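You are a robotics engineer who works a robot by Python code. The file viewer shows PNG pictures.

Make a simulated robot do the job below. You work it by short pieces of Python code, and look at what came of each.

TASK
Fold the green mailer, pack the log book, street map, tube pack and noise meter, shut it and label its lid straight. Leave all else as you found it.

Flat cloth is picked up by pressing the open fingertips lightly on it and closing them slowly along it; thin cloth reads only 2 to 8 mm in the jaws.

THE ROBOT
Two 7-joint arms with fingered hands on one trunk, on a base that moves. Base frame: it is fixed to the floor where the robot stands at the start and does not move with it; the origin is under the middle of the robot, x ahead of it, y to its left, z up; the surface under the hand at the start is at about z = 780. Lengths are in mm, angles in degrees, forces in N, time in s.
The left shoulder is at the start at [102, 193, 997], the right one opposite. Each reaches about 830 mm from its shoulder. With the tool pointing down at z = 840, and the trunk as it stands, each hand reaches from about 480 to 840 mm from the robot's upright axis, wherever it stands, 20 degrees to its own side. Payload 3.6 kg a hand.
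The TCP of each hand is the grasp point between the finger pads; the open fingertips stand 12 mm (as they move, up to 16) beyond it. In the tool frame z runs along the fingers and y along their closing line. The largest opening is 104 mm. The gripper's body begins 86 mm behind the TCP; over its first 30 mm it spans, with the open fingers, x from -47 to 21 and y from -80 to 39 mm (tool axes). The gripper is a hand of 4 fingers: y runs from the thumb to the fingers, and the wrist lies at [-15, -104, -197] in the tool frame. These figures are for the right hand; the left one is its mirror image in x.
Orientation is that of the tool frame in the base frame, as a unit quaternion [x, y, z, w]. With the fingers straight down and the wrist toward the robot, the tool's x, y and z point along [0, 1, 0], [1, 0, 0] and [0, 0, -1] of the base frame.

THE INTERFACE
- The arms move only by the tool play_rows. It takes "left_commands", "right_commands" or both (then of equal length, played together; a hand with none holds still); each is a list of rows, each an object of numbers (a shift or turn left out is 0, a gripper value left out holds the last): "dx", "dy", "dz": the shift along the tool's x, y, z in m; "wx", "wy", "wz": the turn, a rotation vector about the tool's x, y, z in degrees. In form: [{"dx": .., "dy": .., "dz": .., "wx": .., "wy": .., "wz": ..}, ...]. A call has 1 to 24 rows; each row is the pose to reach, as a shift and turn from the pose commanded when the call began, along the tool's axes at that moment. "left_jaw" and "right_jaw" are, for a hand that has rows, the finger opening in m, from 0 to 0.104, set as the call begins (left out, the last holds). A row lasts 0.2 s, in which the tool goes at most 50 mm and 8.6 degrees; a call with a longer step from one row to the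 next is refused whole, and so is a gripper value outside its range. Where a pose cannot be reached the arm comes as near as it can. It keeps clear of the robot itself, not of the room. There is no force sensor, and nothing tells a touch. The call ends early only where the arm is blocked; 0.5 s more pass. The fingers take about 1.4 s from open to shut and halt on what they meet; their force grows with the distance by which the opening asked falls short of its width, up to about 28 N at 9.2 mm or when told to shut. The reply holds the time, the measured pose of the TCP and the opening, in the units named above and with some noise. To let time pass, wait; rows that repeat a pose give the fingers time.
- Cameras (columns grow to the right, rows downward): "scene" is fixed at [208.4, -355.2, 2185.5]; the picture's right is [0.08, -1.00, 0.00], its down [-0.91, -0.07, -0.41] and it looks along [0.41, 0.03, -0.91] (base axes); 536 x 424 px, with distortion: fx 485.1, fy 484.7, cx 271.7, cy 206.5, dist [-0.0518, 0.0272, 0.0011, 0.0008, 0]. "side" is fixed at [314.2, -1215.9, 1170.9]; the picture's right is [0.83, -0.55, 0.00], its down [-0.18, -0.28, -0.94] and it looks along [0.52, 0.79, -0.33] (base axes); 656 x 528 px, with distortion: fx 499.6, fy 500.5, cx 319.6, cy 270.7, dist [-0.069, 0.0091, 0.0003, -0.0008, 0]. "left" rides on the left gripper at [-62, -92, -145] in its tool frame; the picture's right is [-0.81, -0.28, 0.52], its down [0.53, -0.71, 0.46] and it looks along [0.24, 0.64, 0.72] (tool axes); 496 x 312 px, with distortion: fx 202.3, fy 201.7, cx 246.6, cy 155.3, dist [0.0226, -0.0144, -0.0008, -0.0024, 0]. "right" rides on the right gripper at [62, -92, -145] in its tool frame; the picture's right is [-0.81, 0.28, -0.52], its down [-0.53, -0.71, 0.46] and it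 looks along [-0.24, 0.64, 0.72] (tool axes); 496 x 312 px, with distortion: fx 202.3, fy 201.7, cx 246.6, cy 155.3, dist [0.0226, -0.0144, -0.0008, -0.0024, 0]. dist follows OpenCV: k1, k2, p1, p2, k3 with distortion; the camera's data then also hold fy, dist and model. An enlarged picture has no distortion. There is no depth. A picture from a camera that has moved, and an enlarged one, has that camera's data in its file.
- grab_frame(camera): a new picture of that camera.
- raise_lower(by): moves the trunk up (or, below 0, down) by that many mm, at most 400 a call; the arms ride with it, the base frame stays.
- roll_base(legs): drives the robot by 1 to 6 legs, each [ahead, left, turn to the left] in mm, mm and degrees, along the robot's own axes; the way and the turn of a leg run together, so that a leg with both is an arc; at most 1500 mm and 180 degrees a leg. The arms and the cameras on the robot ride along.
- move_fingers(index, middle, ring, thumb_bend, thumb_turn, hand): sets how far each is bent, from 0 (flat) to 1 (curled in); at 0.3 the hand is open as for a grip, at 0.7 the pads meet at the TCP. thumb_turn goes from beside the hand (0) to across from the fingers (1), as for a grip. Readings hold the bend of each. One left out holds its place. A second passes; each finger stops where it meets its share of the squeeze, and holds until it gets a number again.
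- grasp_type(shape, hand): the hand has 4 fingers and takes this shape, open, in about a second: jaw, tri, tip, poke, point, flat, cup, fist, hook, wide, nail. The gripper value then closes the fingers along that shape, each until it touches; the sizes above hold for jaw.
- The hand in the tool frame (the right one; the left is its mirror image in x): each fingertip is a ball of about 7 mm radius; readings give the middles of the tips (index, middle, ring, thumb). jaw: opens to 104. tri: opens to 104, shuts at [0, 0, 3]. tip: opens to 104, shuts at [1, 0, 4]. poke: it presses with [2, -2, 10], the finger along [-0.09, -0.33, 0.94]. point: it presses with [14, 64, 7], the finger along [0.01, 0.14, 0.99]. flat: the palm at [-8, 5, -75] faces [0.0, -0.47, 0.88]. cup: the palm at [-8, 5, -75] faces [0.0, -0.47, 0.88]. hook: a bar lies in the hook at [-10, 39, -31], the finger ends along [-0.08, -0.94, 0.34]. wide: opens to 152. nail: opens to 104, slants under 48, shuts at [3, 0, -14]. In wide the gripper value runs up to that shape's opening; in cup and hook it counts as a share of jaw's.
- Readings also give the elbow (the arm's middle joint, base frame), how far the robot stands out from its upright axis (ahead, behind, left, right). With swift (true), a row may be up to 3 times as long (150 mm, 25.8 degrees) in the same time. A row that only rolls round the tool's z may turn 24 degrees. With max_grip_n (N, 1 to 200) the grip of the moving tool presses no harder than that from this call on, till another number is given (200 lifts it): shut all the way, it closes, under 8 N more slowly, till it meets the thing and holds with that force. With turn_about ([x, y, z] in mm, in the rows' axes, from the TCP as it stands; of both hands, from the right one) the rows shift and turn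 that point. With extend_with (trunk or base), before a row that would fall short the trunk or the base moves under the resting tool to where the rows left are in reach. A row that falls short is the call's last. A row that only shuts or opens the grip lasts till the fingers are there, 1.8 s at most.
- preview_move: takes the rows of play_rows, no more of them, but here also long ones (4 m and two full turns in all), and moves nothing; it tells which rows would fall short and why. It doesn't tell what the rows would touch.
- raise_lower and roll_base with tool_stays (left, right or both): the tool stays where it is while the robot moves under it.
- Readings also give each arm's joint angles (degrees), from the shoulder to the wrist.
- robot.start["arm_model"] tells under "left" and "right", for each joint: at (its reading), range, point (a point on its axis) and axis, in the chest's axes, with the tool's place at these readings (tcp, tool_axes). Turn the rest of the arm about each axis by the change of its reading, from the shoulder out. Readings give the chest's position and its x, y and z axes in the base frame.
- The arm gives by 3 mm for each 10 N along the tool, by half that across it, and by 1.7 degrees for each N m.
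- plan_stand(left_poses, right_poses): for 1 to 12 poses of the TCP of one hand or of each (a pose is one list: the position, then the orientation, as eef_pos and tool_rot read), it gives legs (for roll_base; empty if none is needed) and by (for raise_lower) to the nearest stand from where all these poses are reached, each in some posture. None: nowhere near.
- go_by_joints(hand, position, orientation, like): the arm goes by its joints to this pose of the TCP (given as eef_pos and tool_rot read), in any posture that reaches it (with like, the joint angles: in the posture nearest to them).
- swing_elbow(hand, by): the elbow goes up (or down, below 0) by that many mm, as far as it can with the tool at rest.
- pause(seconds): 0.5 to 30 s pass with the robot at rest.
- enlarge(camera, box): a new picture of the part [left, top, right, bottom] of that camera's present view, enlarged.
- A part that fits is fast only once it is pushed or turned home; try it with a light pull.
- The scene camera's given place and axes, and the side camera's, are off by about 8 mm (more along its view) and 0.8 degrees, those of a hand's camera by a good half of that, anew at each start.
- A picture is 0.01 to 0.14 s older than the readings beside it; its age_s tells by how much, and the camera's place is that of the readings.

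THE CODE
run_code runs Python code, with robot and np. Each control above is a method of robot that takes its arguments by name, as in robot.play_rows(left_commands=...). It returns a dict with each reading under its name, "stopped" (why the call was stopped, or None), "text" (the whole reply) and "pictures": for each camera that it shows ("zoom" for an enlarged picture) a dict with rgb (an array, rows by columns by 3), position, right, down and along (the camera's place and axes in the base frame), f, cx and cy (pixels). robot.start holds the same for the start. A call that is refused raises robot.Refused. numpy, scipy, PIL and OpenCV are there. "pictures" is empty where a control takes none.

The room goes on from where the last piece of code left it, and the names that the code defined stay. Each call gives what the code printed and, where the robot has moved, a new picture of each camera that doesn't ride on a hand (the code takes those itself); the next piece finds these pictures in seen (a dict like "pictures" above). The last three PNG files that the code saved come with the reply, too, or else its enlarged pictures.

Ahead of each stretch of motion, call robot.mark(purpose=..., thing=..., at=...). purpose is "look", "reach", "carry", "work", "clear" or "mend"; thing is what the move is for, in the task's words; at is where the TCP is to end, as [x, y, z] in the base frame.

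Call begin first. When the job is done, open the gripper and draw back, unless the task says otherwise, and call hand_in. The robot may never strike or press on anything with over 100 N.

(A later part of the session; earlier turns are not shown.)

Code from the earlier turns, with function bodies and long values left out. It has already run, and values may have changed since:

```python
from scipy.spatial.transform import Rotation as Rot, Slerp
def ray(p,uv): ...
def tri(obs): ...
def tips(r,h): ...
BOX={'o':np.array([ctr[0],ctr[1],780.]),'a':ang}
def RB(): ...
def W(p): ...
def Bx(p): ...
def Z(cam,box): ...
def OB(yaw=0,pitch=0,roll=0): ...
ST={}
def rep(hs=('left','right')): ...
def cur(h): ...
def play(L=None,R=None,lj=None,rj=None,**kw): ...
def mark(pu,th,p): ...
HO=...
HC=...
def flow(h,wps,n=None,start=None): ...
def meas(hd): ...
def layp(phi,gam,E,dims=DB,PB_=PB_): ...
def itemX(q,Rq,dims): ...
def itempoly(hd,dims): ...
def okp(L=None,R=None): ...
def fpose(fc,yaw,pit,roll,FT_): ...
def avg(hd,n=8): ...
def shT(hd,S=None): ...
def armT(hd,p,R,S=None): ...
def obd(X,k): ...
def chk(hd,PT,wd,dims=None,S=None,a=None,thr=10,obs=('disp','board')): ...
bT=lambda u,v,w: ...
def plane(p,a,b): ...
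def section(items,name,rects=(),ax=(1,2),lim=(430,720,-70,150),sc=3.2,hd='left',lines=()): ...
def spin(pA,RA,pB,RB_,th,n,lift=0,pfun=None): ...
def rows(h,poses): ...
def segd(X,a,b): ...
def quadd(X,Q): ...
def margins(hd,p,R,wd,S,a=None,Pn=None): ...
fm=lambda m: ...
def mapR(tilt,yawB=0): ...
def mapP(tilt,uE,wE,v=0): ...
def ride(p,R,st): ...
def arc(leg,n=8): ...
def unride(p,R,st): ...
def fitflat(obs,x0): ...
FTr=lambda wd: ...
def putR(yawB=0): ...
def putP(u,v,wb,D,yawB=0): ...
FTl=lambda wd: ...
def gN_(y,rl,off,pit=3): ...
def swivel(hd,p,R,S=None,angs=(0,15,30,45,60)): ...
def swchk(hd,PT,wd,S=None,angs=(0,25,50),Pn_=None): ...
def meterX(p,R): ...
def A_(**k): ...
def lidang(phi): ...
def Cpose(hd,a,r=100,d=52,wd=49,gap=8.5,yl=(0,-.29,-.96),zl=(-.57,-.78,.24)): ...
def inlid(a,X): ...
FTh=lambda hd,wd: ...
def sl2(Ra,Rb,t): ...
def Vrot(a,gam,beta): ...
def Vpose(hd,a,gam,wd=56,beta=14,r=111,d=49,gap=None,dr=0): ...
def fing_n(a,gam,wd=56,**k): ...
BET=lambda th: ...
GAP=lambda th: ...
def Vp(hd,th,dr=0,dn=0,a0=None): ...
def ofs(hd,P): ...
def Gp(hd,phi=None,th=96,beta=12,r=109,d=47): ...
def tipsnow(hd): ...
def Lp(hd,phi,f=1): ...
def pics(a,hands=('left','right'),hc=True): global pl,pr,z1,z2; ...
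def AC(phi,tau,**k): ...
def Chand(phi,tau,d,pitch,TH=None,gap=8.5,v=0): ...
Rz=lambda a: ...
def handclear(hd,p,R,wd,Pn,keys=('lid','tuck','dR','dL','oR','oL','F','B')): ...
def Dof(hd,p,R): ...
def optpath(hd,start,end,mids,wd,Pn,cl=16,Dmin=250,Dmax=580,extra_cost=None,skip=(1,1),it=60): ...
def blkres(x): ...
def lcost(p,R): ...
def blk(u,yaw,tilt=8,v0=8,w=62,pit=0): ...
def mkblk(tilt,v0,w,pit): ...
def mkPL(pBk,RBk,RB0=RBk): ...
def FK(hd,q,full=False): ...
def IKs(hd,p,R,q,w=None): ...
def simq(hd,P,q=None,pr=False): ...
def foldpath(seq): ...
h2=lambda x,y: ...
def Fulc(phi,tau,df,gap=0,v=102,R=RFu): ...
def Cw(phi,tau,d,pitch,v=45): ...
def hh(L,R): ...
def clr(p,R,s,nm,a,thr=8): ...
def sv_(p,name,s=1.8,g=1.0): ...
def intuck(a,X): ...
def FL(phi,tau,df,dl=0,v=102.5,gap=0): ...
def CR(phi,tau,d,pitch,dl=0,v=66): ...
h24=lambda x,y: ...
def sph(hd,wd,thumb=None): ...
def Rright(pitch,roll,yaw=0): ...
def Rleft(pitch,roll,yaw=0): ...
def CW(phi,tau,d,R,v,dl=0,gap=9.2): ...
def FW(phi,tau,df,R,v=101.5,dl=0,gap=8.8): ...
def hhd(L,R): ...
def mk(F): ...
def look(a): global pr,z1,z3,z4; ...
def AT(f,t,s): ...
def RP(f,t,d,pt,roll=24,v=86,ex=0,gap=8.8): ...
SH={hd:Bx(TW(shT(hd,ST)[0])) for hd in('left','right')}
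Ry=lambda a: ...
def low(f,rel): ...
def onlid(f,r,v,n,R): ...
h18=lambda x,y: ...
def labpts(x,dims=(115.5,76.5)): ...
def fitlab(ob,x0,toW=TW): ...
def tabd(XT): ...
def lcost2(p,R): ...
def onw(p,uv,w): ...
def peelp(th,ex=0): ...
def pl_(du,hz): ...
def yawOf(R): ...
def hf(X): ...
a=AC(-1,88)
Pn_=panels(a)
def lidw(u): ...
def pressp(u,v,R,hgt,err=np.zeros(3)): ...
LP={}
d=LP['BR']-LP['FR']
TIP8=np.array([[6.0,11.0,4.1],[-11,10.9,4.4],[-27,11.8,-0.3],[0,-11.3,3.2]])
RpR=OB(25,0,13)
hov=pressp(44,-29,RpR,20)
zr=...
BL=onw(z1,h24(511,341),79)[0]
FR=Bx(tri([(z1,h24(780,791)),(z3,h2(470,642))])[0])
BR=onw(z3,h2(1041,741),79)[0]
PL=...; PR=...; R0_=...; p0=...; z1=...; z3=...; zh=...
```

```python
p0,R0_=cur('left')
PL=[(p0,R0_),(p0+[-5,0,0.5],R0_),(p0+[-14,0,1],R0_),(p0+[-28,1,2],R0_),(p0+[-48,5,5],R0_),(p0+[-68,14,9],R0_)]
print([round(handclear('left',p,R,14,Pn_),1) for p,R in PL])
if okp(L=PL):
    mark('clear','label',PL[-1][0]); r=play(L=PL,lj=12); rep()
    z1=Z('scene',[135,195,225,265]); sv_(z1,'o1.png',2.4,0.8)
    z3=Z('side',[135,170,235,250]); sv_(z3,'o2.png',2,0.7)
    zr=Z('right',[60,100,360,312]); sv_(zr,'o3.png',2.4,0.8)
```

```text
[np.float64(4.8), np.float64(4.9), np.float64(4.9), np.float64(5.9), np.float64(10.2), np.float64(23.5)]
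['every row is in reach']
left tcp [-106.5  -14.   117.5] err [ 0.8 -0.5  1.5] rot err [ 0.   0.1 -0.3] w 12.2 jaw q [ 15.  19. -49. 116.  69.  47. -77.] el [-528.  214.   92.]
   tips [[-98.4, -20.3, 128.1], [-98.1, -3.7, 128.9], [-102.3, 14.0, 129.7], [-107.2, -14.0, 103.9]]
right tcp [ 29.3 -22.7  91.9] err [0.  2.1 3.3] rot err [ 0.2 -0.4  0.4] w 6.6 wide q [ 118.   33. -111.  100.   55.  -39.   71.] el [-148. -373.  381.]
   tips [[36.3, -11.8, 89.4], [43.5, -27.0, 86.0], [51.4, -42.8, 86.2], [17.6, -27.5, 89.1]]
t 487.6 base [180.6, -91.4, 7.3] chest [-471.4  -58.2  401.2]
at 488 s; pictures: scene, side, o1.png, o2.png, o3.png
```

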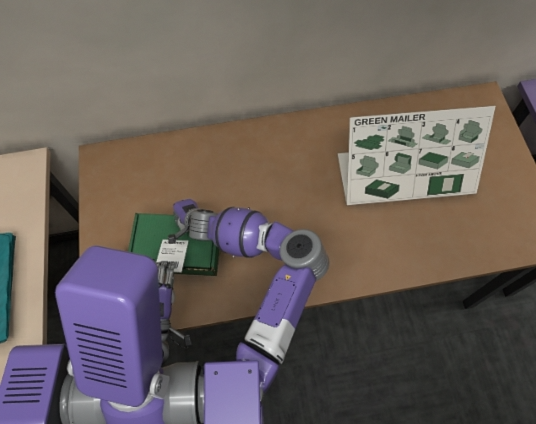

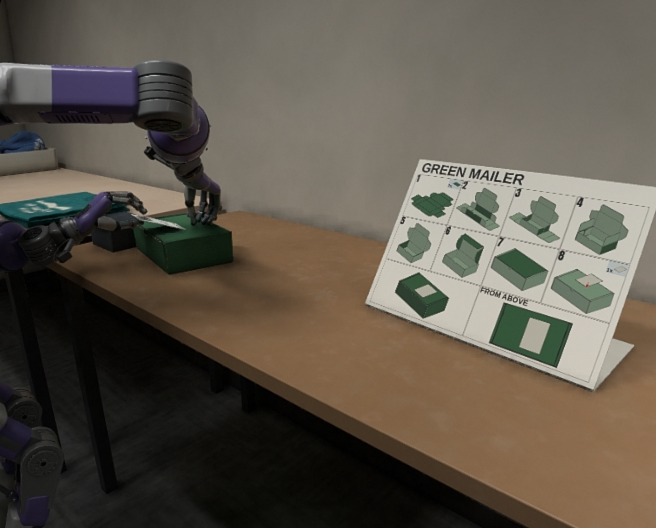

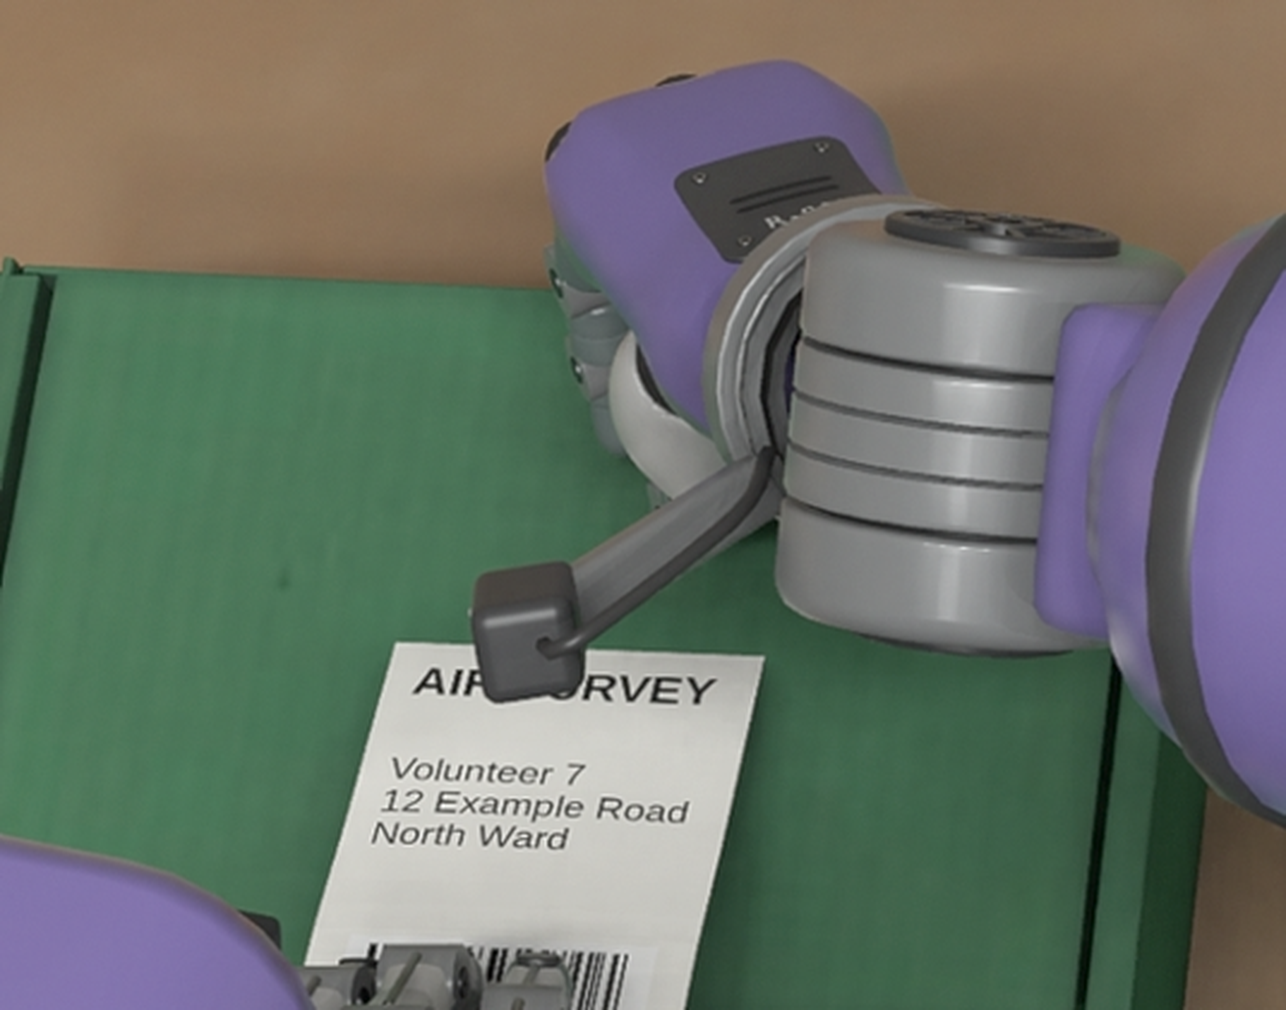

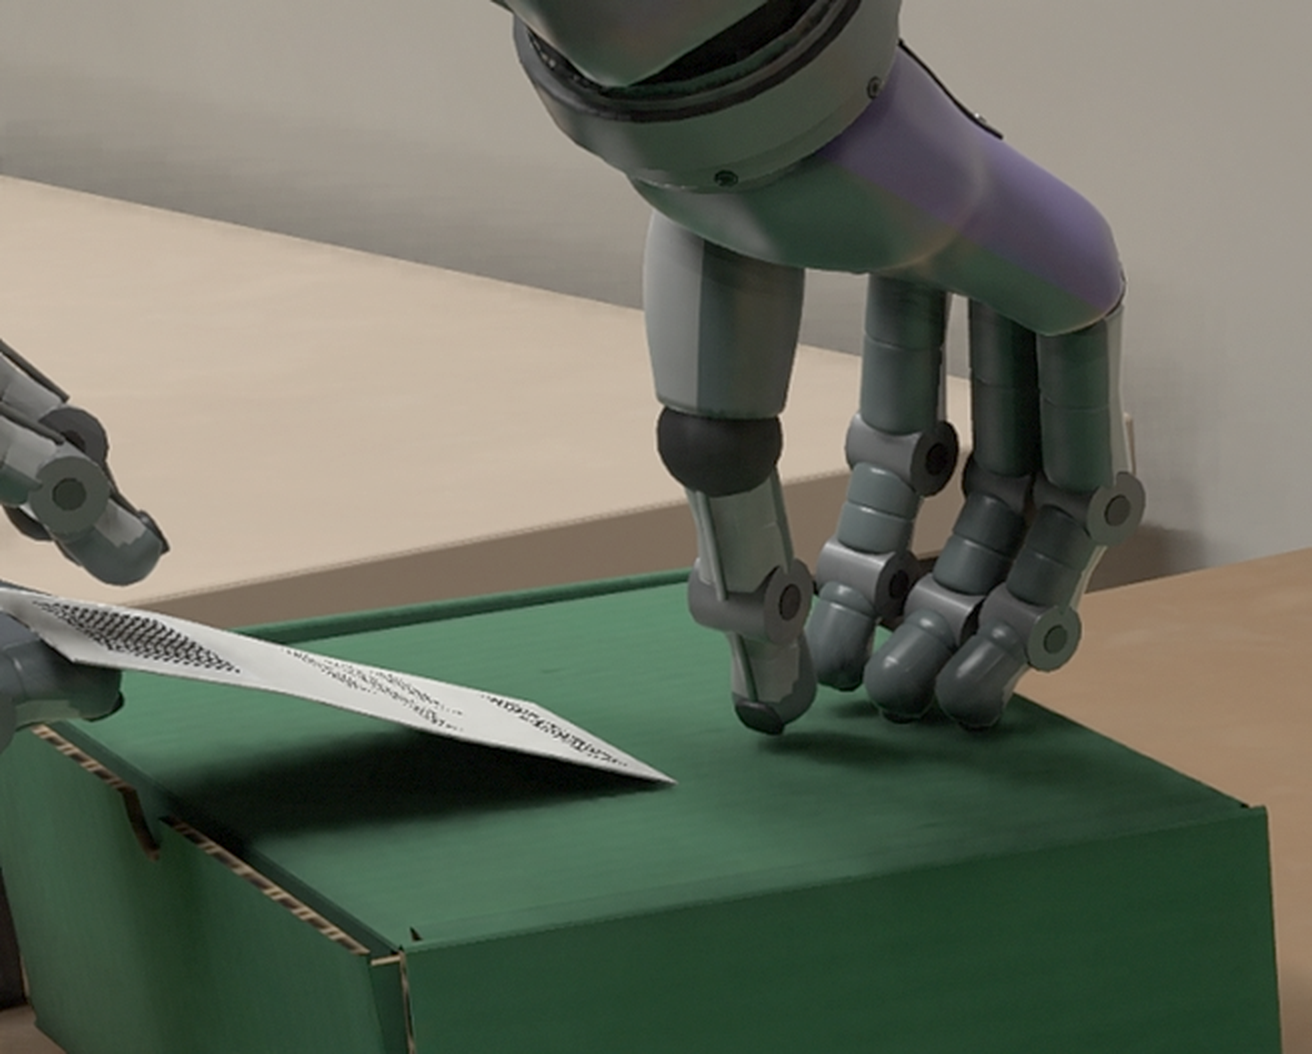

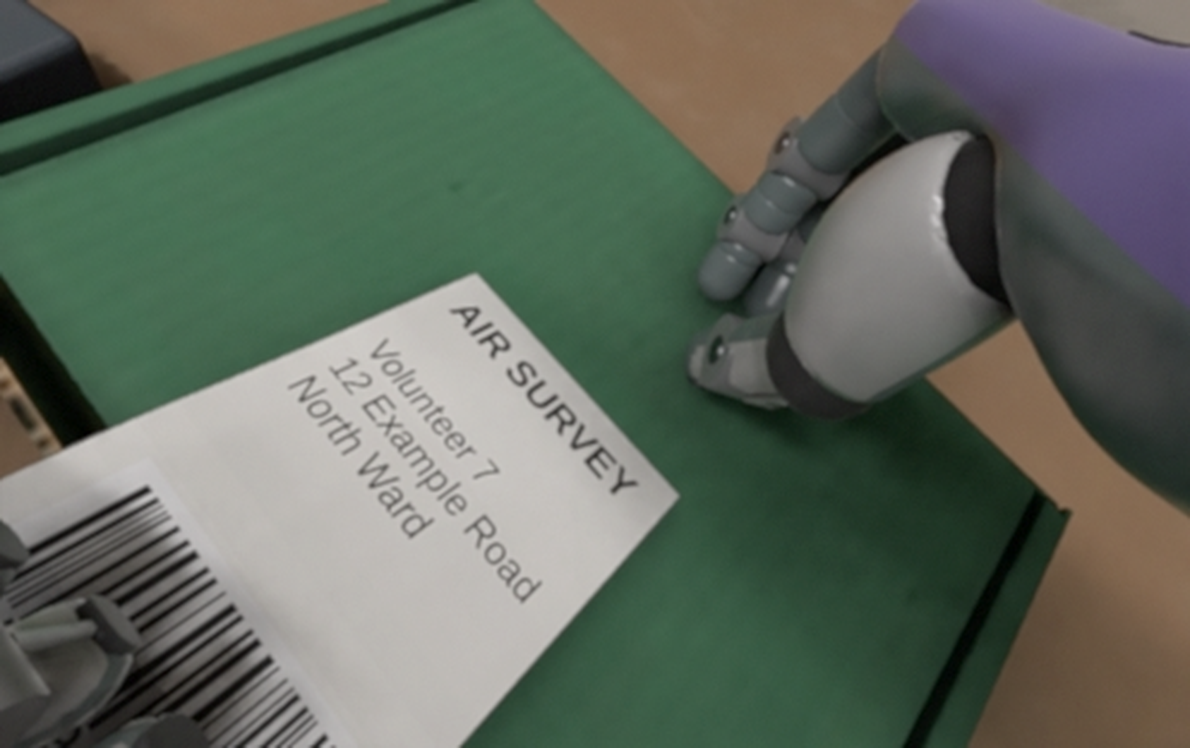

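```python
zh=Z('left',[180,130,380,290]); sv_(zh,'o1.png',2.4,0.7)
z4=Z('side',[105,185,175,240]); sv_(z4,'o2.png',2,0.6)
z5=Z('side',[175,195,235,235]); sv_(z5,'o3.png',2,0.6)
print(ST['left_fingertips'],ST['right_fingertips'])
print({k:v for k,v in ST.items() if k not in('pictures','text')})
```

```text
[[-6.1, 12.7, 4.4], [10.5, 13.2, 4.4], [28.2, 12.4, 0.1], [-0.3, -13.2, 3.5]] [[6.1, 11.0, 4.1], [-11.0, 10.9, 3.6], [-28.2, 11.3, -0.6], [0.1, -12.7, 2.8]]
{'stopped': None, 't': 487.6, 'left_eef_pos': [597.8, -26.9, 897.5], 'left_tool_rot': [0.568, 0.576, 0.425, 0.405], 'left_grip_width': 12.2, 'left_shape': 'jaw', 'left_bend': [0.66, 0.66, 0.66, 0.65, 1.0], 'left_fingertips': [[-6.1, 12.7, 4.4], [10.5, 13.2, 4.4], [28.2, 12.4, 0.1], [-0.3, -13.2, 3.5]], 'left_joint angles': [15.2, 19.1, -49.0, 115.9, 69.4, 47.3, -77.2], 'left_elbow': [169.0, 187.2, 872.4], 'right_eef_pos': [733.8, -31.3, 871.9], 'right_tool_rot': [0.517, 0.849, 0.062, -0.095], 'right_grip_width': 6.6, 'right_shape': 'wide', 'right_bend': [0.67, 0.67, 0.67, 0.68, 1.0], 'right_fingertips': [[6.1, 11.0, 4.1], [-11.0, 10.9, 3.6], [-28.2, 11.3, -0.6], [0.1, -12.7, 2.8]], 'right_joint angles': [117.9, 33.4, -110.7, 100.5, 54.8, -39.1, 71.3], 'right_elbow': [568.3, -386.7, 1160.7], 'trunk travel left (down, up)': [-405.0, 131.0], 'robot x, y, heading': [180.6, -91.4, 7.3], 'stands out': [612.0, 260.0, 344.0, 414.0], 'chest position': [234.5, -82.9, 1181.2], 'chest axes': [[0.8772, 0.1117, -0.4669], [-0.1264, 0.992, -0.0001], [0.4632, 0.0591, 0.8843]], "left joints allow a turn about the tool's z of": [40.0, -40.0], "right joints allow a turn about the tool's z of": [140.0, -20.0], 'taken': '', 'right hand out of reach, approached as far as the arm can': 'row 12 (row 12: joint 4 at its end (1 is at the shoulder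); short by 17.0 mm and 0.0 degrees)'}
at 488 s; pictures: o1.png, o2.png, o3.png
```

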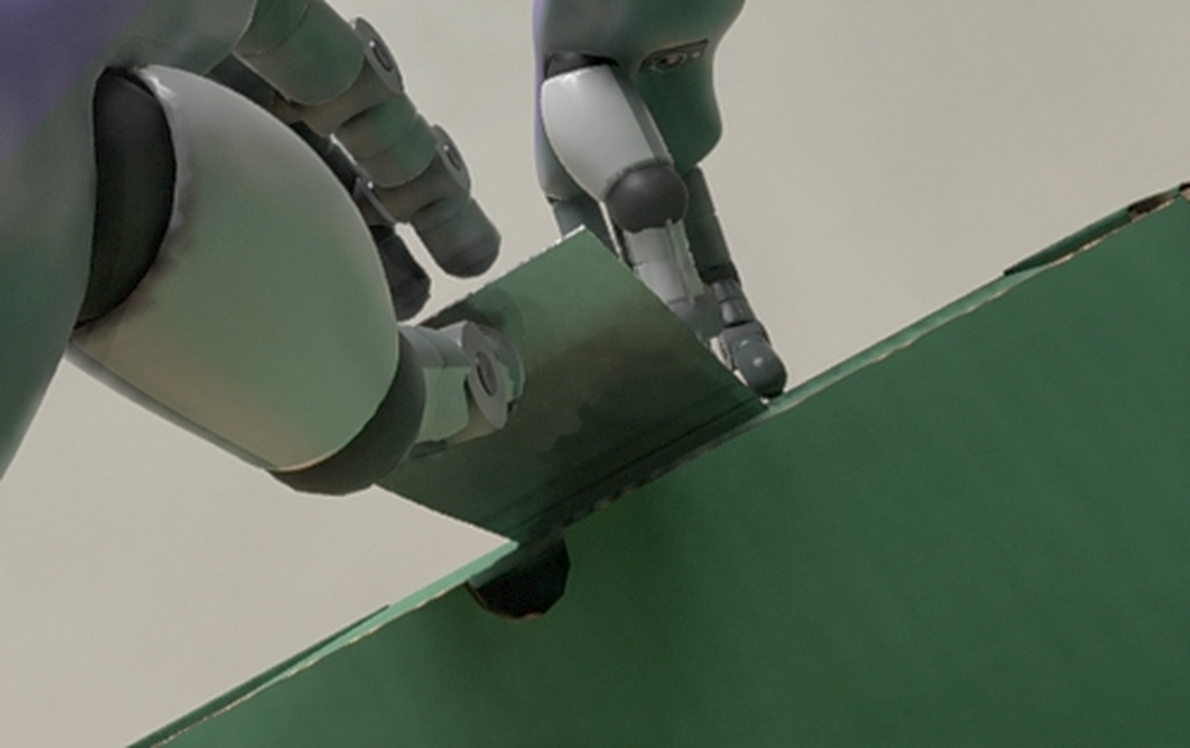

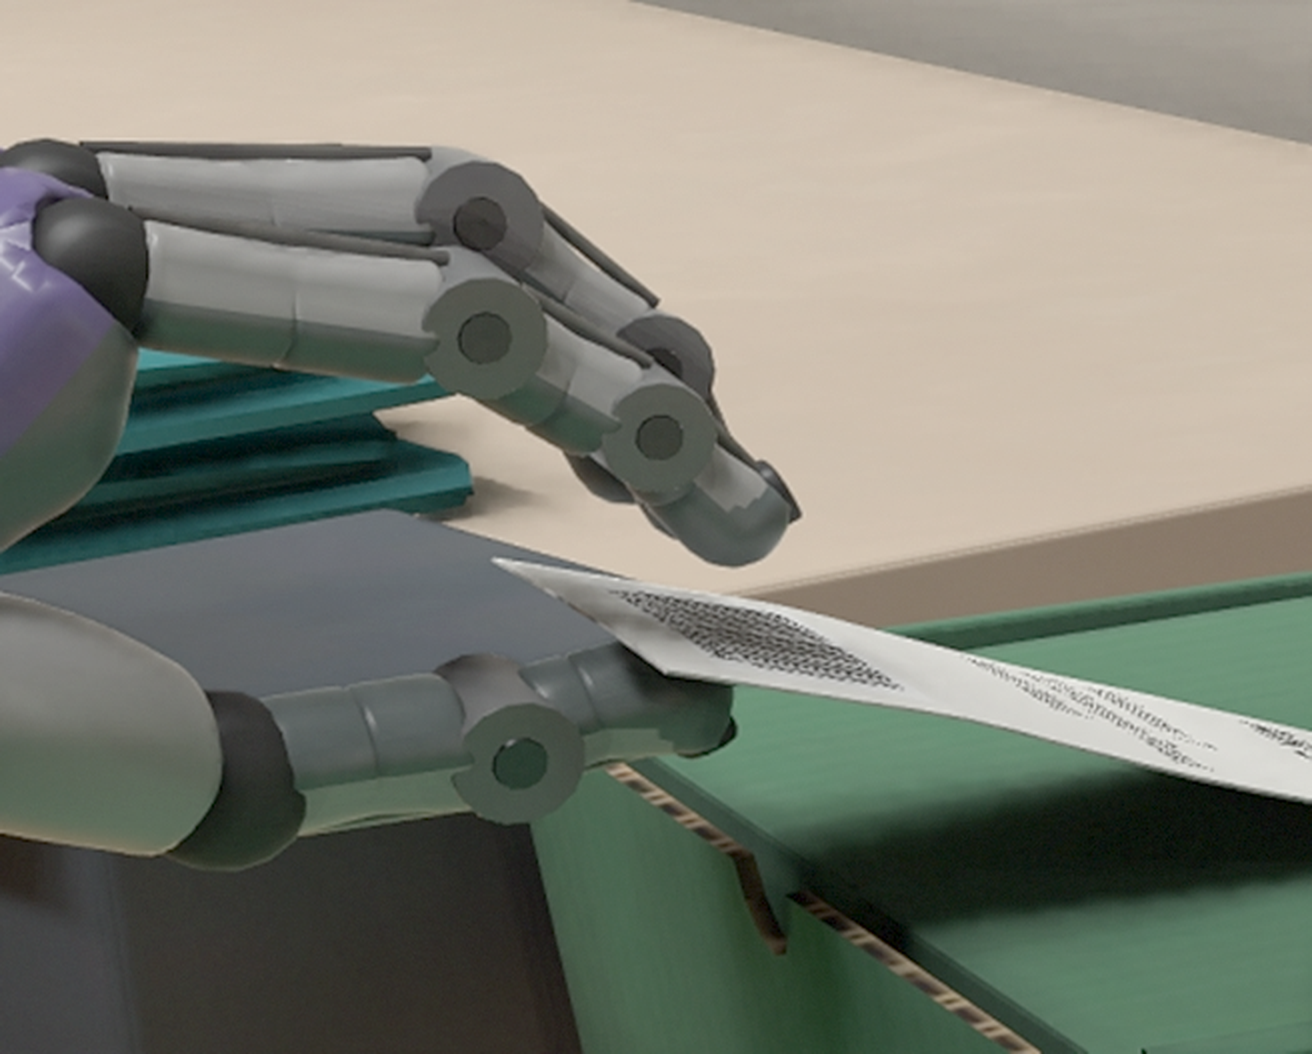

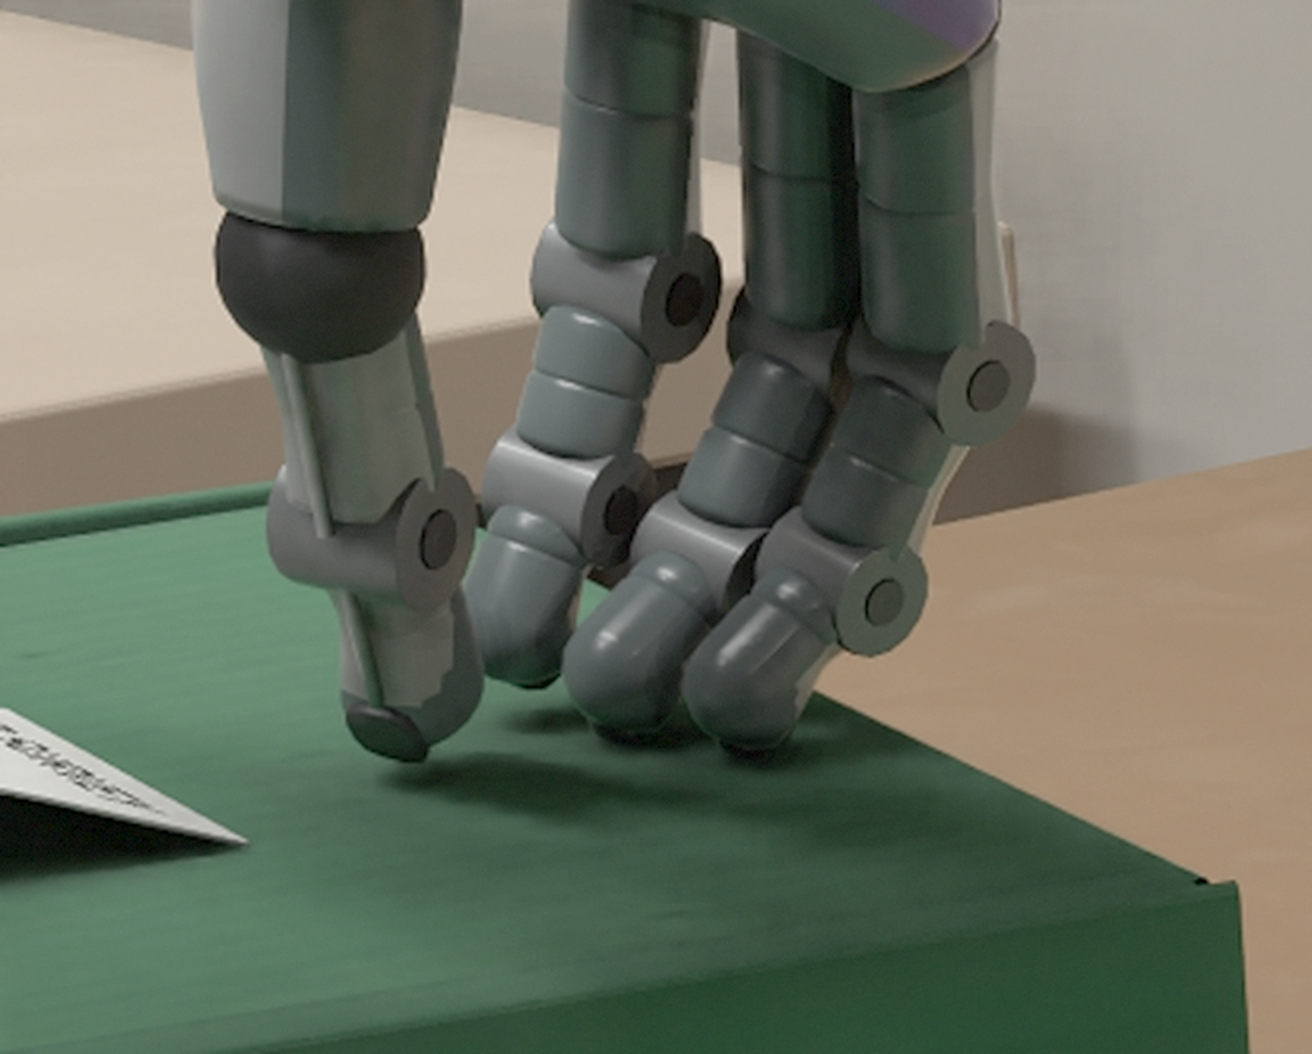

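```python
z1=Z('scene',[120,195,235,285]); z3=Z('side',[120,195,240,290]); z4=Z('side',[120,195,195,245])
for p,nme in((z1,'o1.png'),(z3,'o2.png')):
    sv_(p,nme,2.4 if nme=='o1.png' else 2,0.65)
sv_(z4,'o3.png',2,0.65)
```

```text
at 488 s; pictures: o1.png, o2.png, o3.png
```

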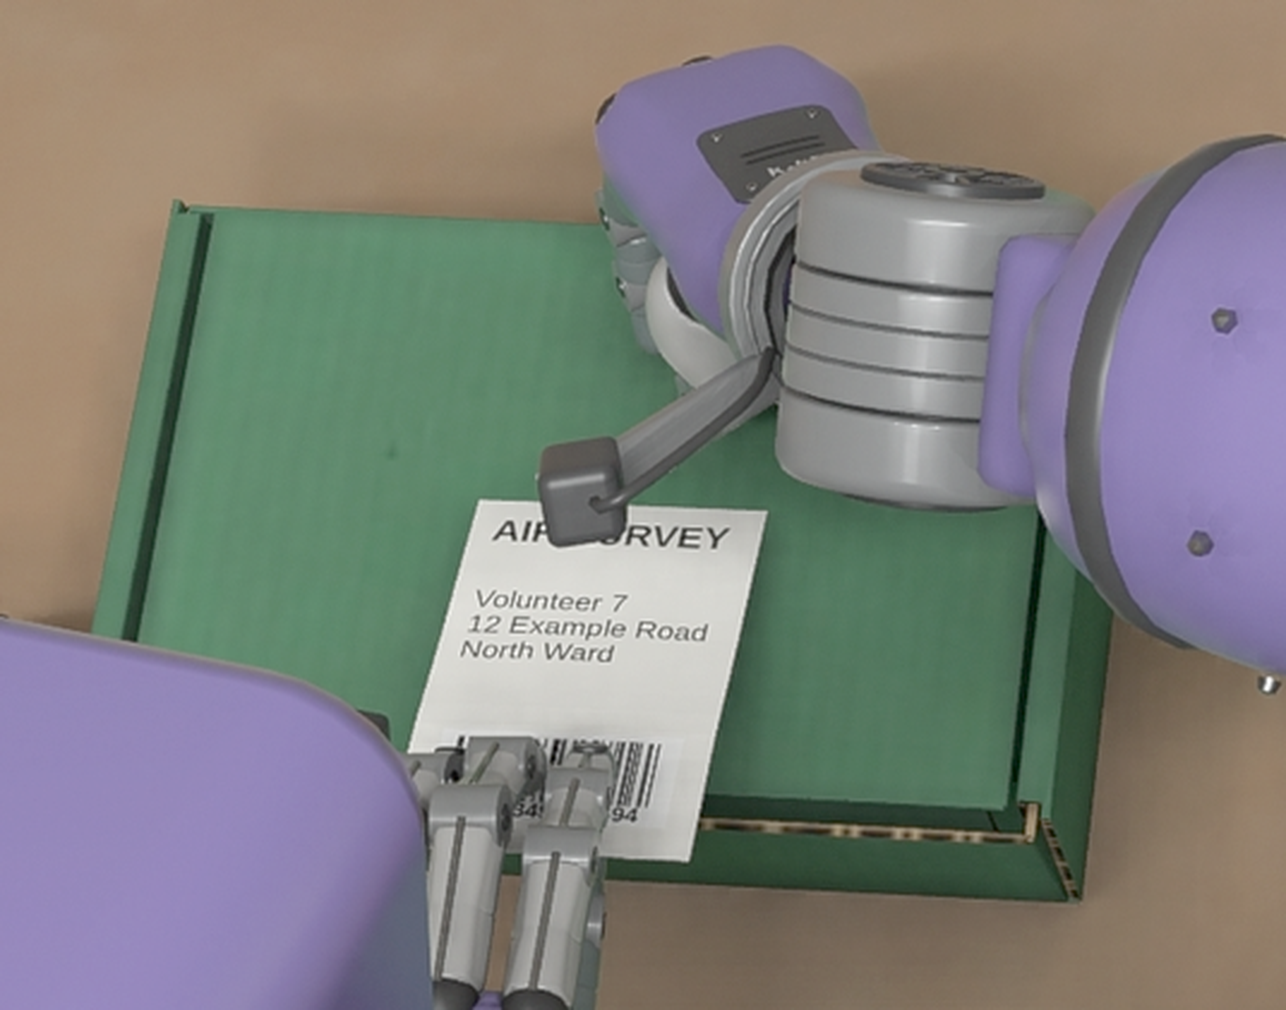

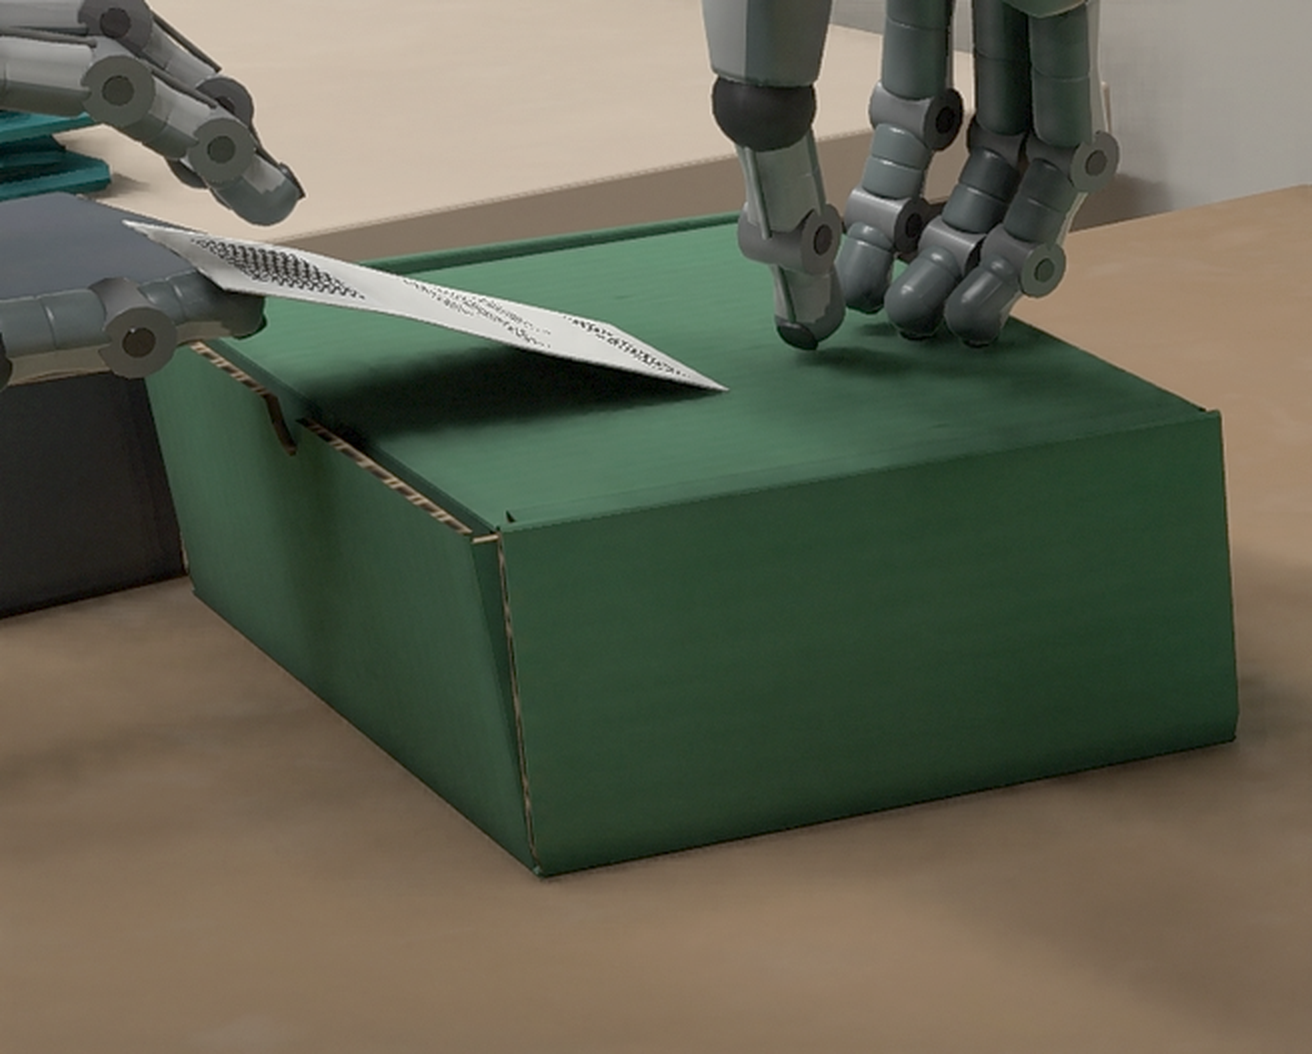

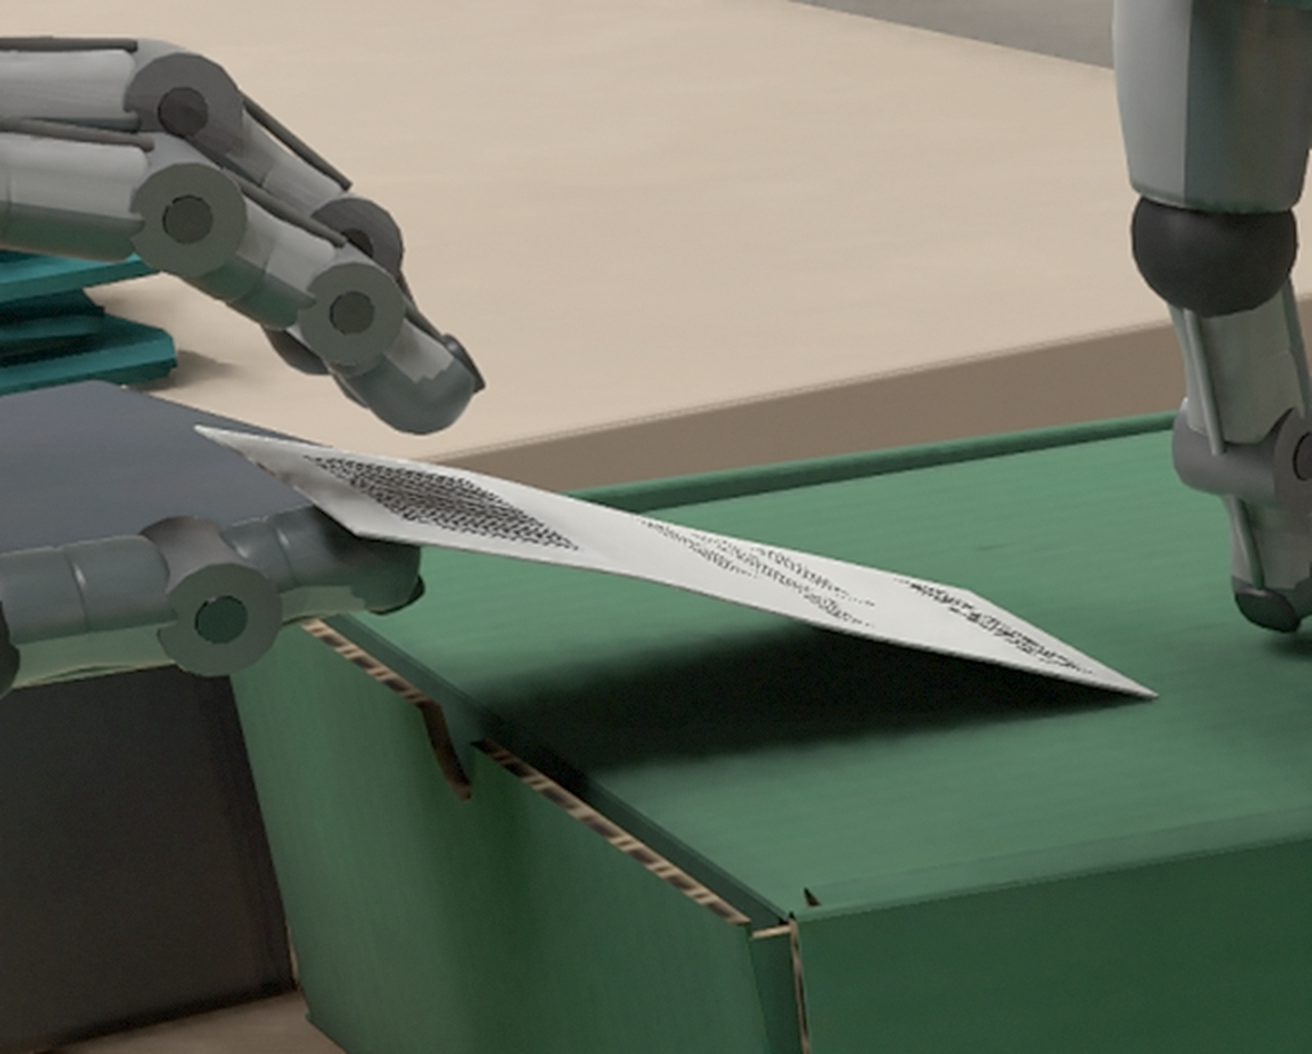

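```python
def edges(z1,spec):
    for nm_,pts,w in spec:
        X=onw(z1,[h24(*q) for q in pts],w); d=X[-1]-X[0]; ang=np.degrees(np.arctan2(d[1],d[0])); print(nm_,X.round(1).tolist(),round((ang+45)%90-45,2))
spec=[('back',[(215,208),(595,225)],79),('lidfront',[(706,794),(1007,808)],77),('lidleft',[(214,215),(138,640)],78),('lidright',[(1036,515),(1009,805)],78),('frontbot',[(610,880),(1072,902)],0)]
edges(z1,spec)
```

```text
back [[69.6, 115.5, 79.0], [69.3, 12.5, 79.0]] -0.12
lidfront [[-87.0, -37.4, 77.0], [-87.1, -114.9, 77.0]] -0.02
lidleft [[67.9, 115.7, 78.0], [-52.9, 115.3, 78.0]] 0.22
lidright [[-7.4, -114.3, 78.0], [-86.6, -115.5, 78.0]] 0.9
frontbot [[-88.2, 2.2, 0.0], [-88.3, -122.8, 0.0]] -0.06
at 488 s; pictures: none, as the robot has not moved
```

```python
def movebox(du,dv,da):
    o_=W([du,dv,0]); BOX.update(o=np.array([o_[0],o_[1],780.]),a=BOX['a']+da)
sh_w={k:W(v) for k,v in SH.items()}
movebox(-10.2,0.3,0.0)
SH={k:Bx(v) for k,v in sh_w.items()}
pT,RT=Bx(ST['left_eef_pos']),RB().inv()*Rot.from_quat(ST['left_tool_rot'])
LP={}
for k,ob in [('BR',[(z1,h24(768,511)),(z4,h2(1159,697))]),('BL',[(z1,h24(479,500)),(z4,h2(968,590))]),('FR',[(z1,h24(689,862)),(z4,h2(355,532)),(zh,h24(583,227))])]:
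    X,e=tri(ob); LP[k]=Bx(X); print(k,LP[k].round(1),e,'tool',RT.inv().apply(LP[k]-pT).round(1))
def onv(p,uv,v):
    r_=ray(p,uv)[0]; A=Bx(p['position']); B=Bx(p['position']+r_*1000); return A+(B-A)*(v-A[1])/(B[1]-A[1])
vL=LP['BL'][1]; vR=(LP['BR'][1]+LP['FR'][1])/2
for k,uv,v_ in[('FL',(193,426),vL),('H1L',(455,468),vL),('H1R',(612,571),vR),('H2R',(880,640),vR)]:
    LP[k]=onv(z4,h2(*uv),v_); print(k,LP[k].round(1),'tool',RT.inv().apply(LP[k]-pT).round(1))
print(pT,yawOf(RT),Bx(tips(ST,'left')))
print(HO,HC)
```

```text
BR [  0.8 -44.   76.9] [0.1, 0.1] tool [-29.8  -8.  104.9]
BL [ 0.6 32.4 76.7] [0.0, 0.0] tool [ 46.6  -9.5 104.6]
FR [-106.8  -44.8  116.1] [0.5, 0.2, 0.4] tool [-30.7  -4.1  -9.6]
FL [-106.7   32.4  115.7] tool [46.5 -5.8 -9.4]
H1L [-71.6  32.4 104.9] tool [46.6 -5.1 27.3]
H1R [-73.7 -44.4 105.8] tool [-30.2  -3.6  25.1]
H2R [-38.2 -44.4  90.9] tool [-30.2  -6.7  63.5]
[-96.3 -14.3 117.5] -0.06767811597786859 [[-88.2 -20.6 128.1]
 [-87.9  -4.  128.9]
 [-92.1  13.7 129.7]
 [-97.  -14.3 103.9]]
{'th': [(0, -59.5, 2.5, 7.3), (0, -52.5, -19.5, 9), (0, -43, -51, 11), (0, -31, -87, 15)], 'ix': [(6.6, 58.5, 3.5, 7.3), (6.6, 55, -14, 8), (7, 47, -39, 9), (9, 20, -78, 10)], 'md': [(-11, 59.3, 3.7, 7.3), (-11, 60, -15, 8), (-11, 56, -43, 9), (-10, 27, -85, 10)], 'rg': [(-28, 59.3, 0.7, 7.3), (-28, 59, -17, 8), (-28, 54, -43, 9), (-28, 29, -81, 10)]} {'th': [(0, -8, 3, 7.3), (0, -17, -18, 9), (0, -26, -49, 11), (0, -31, -87, 15)], 'ix': [(6, 7, 4, 7.3), (6, 19, -8, 8), (7, 27, -33, 9), (9, 20, -78, 10)], 'md': [(-11, 7, 4, 7.3), (-11, 21, -8, 8), (-11, 33, -33, 9), (-10, 27, -85, 10)], 'rg': [(-27, 8, 0, 7.3), (-27, 21, -11, 8), (-28, 33, -34, 9), (-28, 29, -81, 10)]}
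at 488 s; pictures: none, as the robot has not moved
```

```python
def lidw(u): return 78.9-(80-u)*np.tan(np.radians(1.2))
p0,R0_=cur('left'); Rm_=RT   # measured orientation has the hinge along v
H1t=np.array([8.3,-4.3,28.7])
def Lpose(u1,w1,pitch):
    R=Ry(72-pitch)*R0_ if False else Rot.from_euler('y',72-pitch,degrees=True)*R0_
    Rme=Rot.from_euler('y',72-pitch,degrees=True)*Rm_
    return np.array([u1,-20,w1])-Rme.apply(H1t),R
Lf=Lpose(-19.2,lidw(-19)+2,35); print(Lf[0],Lf[1].apply([0,0,1]))
sL,nL=sph('left',12); sR,nR=sph('right',8)
print(clr(*Lf,sL,nL,a,15),Dof('left',*Lf))
for yw_ in (60,70,80):
    R=OB(yw_,2,1); Rp=pressp(28,-22,R,0); print(yw_,hh(Lf,Rp),round(Dof('right',*Rp)),(Rp[0]+R.apply(TIP8)).round(1).tolist(),simq('right',[(np.array([25,-80,120.]),OB(42,1,8)),(np.array([22,-125,120.]),OB(58,2,4)),Rp])[-1].round())
simq('left',[Lpose(-3,125,72),Lpose(-12,105,60),Lpose(-17,90,47),Lf],pr=True)
print(Lpose(-3.4,126,72)[0])
```

```text
[-32.2 -28.3 104.7] [ 0.6  0.  -0.8]
lid/th:10.5 330.2525381897375
60 ix1/th1:6 430 [[13.3, -13.4, 85.4], [28.0, -22.0, 84.8], [42.3, -29.4, 89.3], [7.4, -35.8, 85.4]] [ 132.   28. -130.  100.   78.  -18.   28.]
70 ix1/th1:12 446 [[12.1, -16.1, 85.4], [28.0, -22.0, 84.8], [43.4, -26.8, 89.3], [10.1, -39.1, 85.4]] [ 125.   32. -120.   96.  101.  -24.   -8.]
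80 rg1/ix2:14 465 [[11.3, -19.0, 85.4], [28.0, -22.0, 84.8], [44.0, -24.1, 89.3], [13.3, -42.0, 85.4]] [ 120.   33. -113.   90.  114.  -32.  -32.]
[-29. -28. 138.] [ 23.  11. -45. 111.  77.  40. -83.] [-469.  175.   81.] 390
[-35. -28. 123.] [  16.    4.  -37.  117.   99.   31. -110.] [-501.  136.   81.] 362
[-35. -28. 113.] [  15.   -3.  -33.  123.  130.   37. -145.] [-502.  100.   83.] 339
[-32. -28. 105.] [  22.   -3.  -34.  125.  144.   55. -155.] [-465.  101.   80.] 330
[-29.4 -28.3 138.9]
at 488 s; pictures: none, as the robot has not moved
```

```python
p0,R0_=cur('left'); eL=np.array([0.3,-0.4,0.8])
PL=[(np.array(x,float),R0_) for x in [(-95,-14,122),(-91,-14.5,131),(-86,-15,141),(-79,-17,148),(-63,-21,150),(-46,-25,149),(-34,-27.3,146),(-29,-28,143)]]
pr0,Rr0=cur('right')
Rw=(np.array([24,-122,122.]),OB(56,2,4))
PR=flow('right',[(pr0+[0,-5,16],Rr0),(np.array([28,-62,118.]),OB(38,1,9)),Rw],n=8)
print([x[0].round().tolist() for x in PR]); print([hh(l,r_) for l,r_ in zip(PL,PR)],[round(handclear('right',p,R,8,Pn_)) for p,R in PR])
rest=[Lpose(-12,105,60),Lpose(-17,90,48),Lpose(-19.2,79,38),Lpose(-22,76,30)]
if okp(L=PL+rest,R=PR):
    mark('mend','label',PL[-1][0]); r=play(L=PL,R=PR); rep()
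    z1=Z('scene',[135,198,225,268]); sv_(z1,'o1.png',2.4,0.8)
    z3=Z('side',[135,170,235,250]); sv_(z3,'o2.png',2,0.7)
    zh=Z('left',[200,150,400,290]); sv_(zh,'o3.png',2.4,0.8)
```

```text
[[39.0, -32.0, 107.0], [36.0, -42.0, 113.0], [31.0, -53.0, 116.0], [28.0, -64.0, 118.0], [26.0, -77.0, 120.0], [25.0, -91.0, 121.0], [24.0, -106.0, 122.0], [24.0, -122.0, 122.0]]
['md2/cam:92', 'ix2/cam:88', 'ix2/cam:84', 'ix2/cam:83', 'ix0/th1:80', 'ix0/ix1:72', 'ix0/ix2:64', 'ix0/ix2:68'] [14, 20, 24, 27, 28, 30, 31, 31]
['every row is in reach']
left tcp [-28.8 -29.7 144.1] err [ 0.2 -1.7  1.1] rot err [-0.   0.  -0.3] w 11.1 jaw q [ 24.  11. -44. 112.  78.  40. -85.] el [-468.  175.   82.]
   tips [[-20.8, -36.1, 154.7], [-20.5, -19.5, 155.5], [-24.7, -1.7, 156.3], [-30.3, -29.5, 129.8]]
right tcp [  24.1 -122.8  120.8] err [ 0.1 -0.8 -1.2] rot err [ 0.2 -0.  -0. ] w 6.7 wide q [ 128.   49. -118.  103.   96.  -30.    0.] el [-181. -445.  416.]
   tips [[25.0, -110.0, 117.6], [39.2, -119.6, 116.8], [54.1, -128.0, 119.7], [16.8, -133.1, 117.5]]
t 489.9 base [180.6, -91.4, 7.3] chest [-461.4  -58.8  400.2]
at 490 s; pictures: scene, side, o1.png, o2.png, o3.png
```

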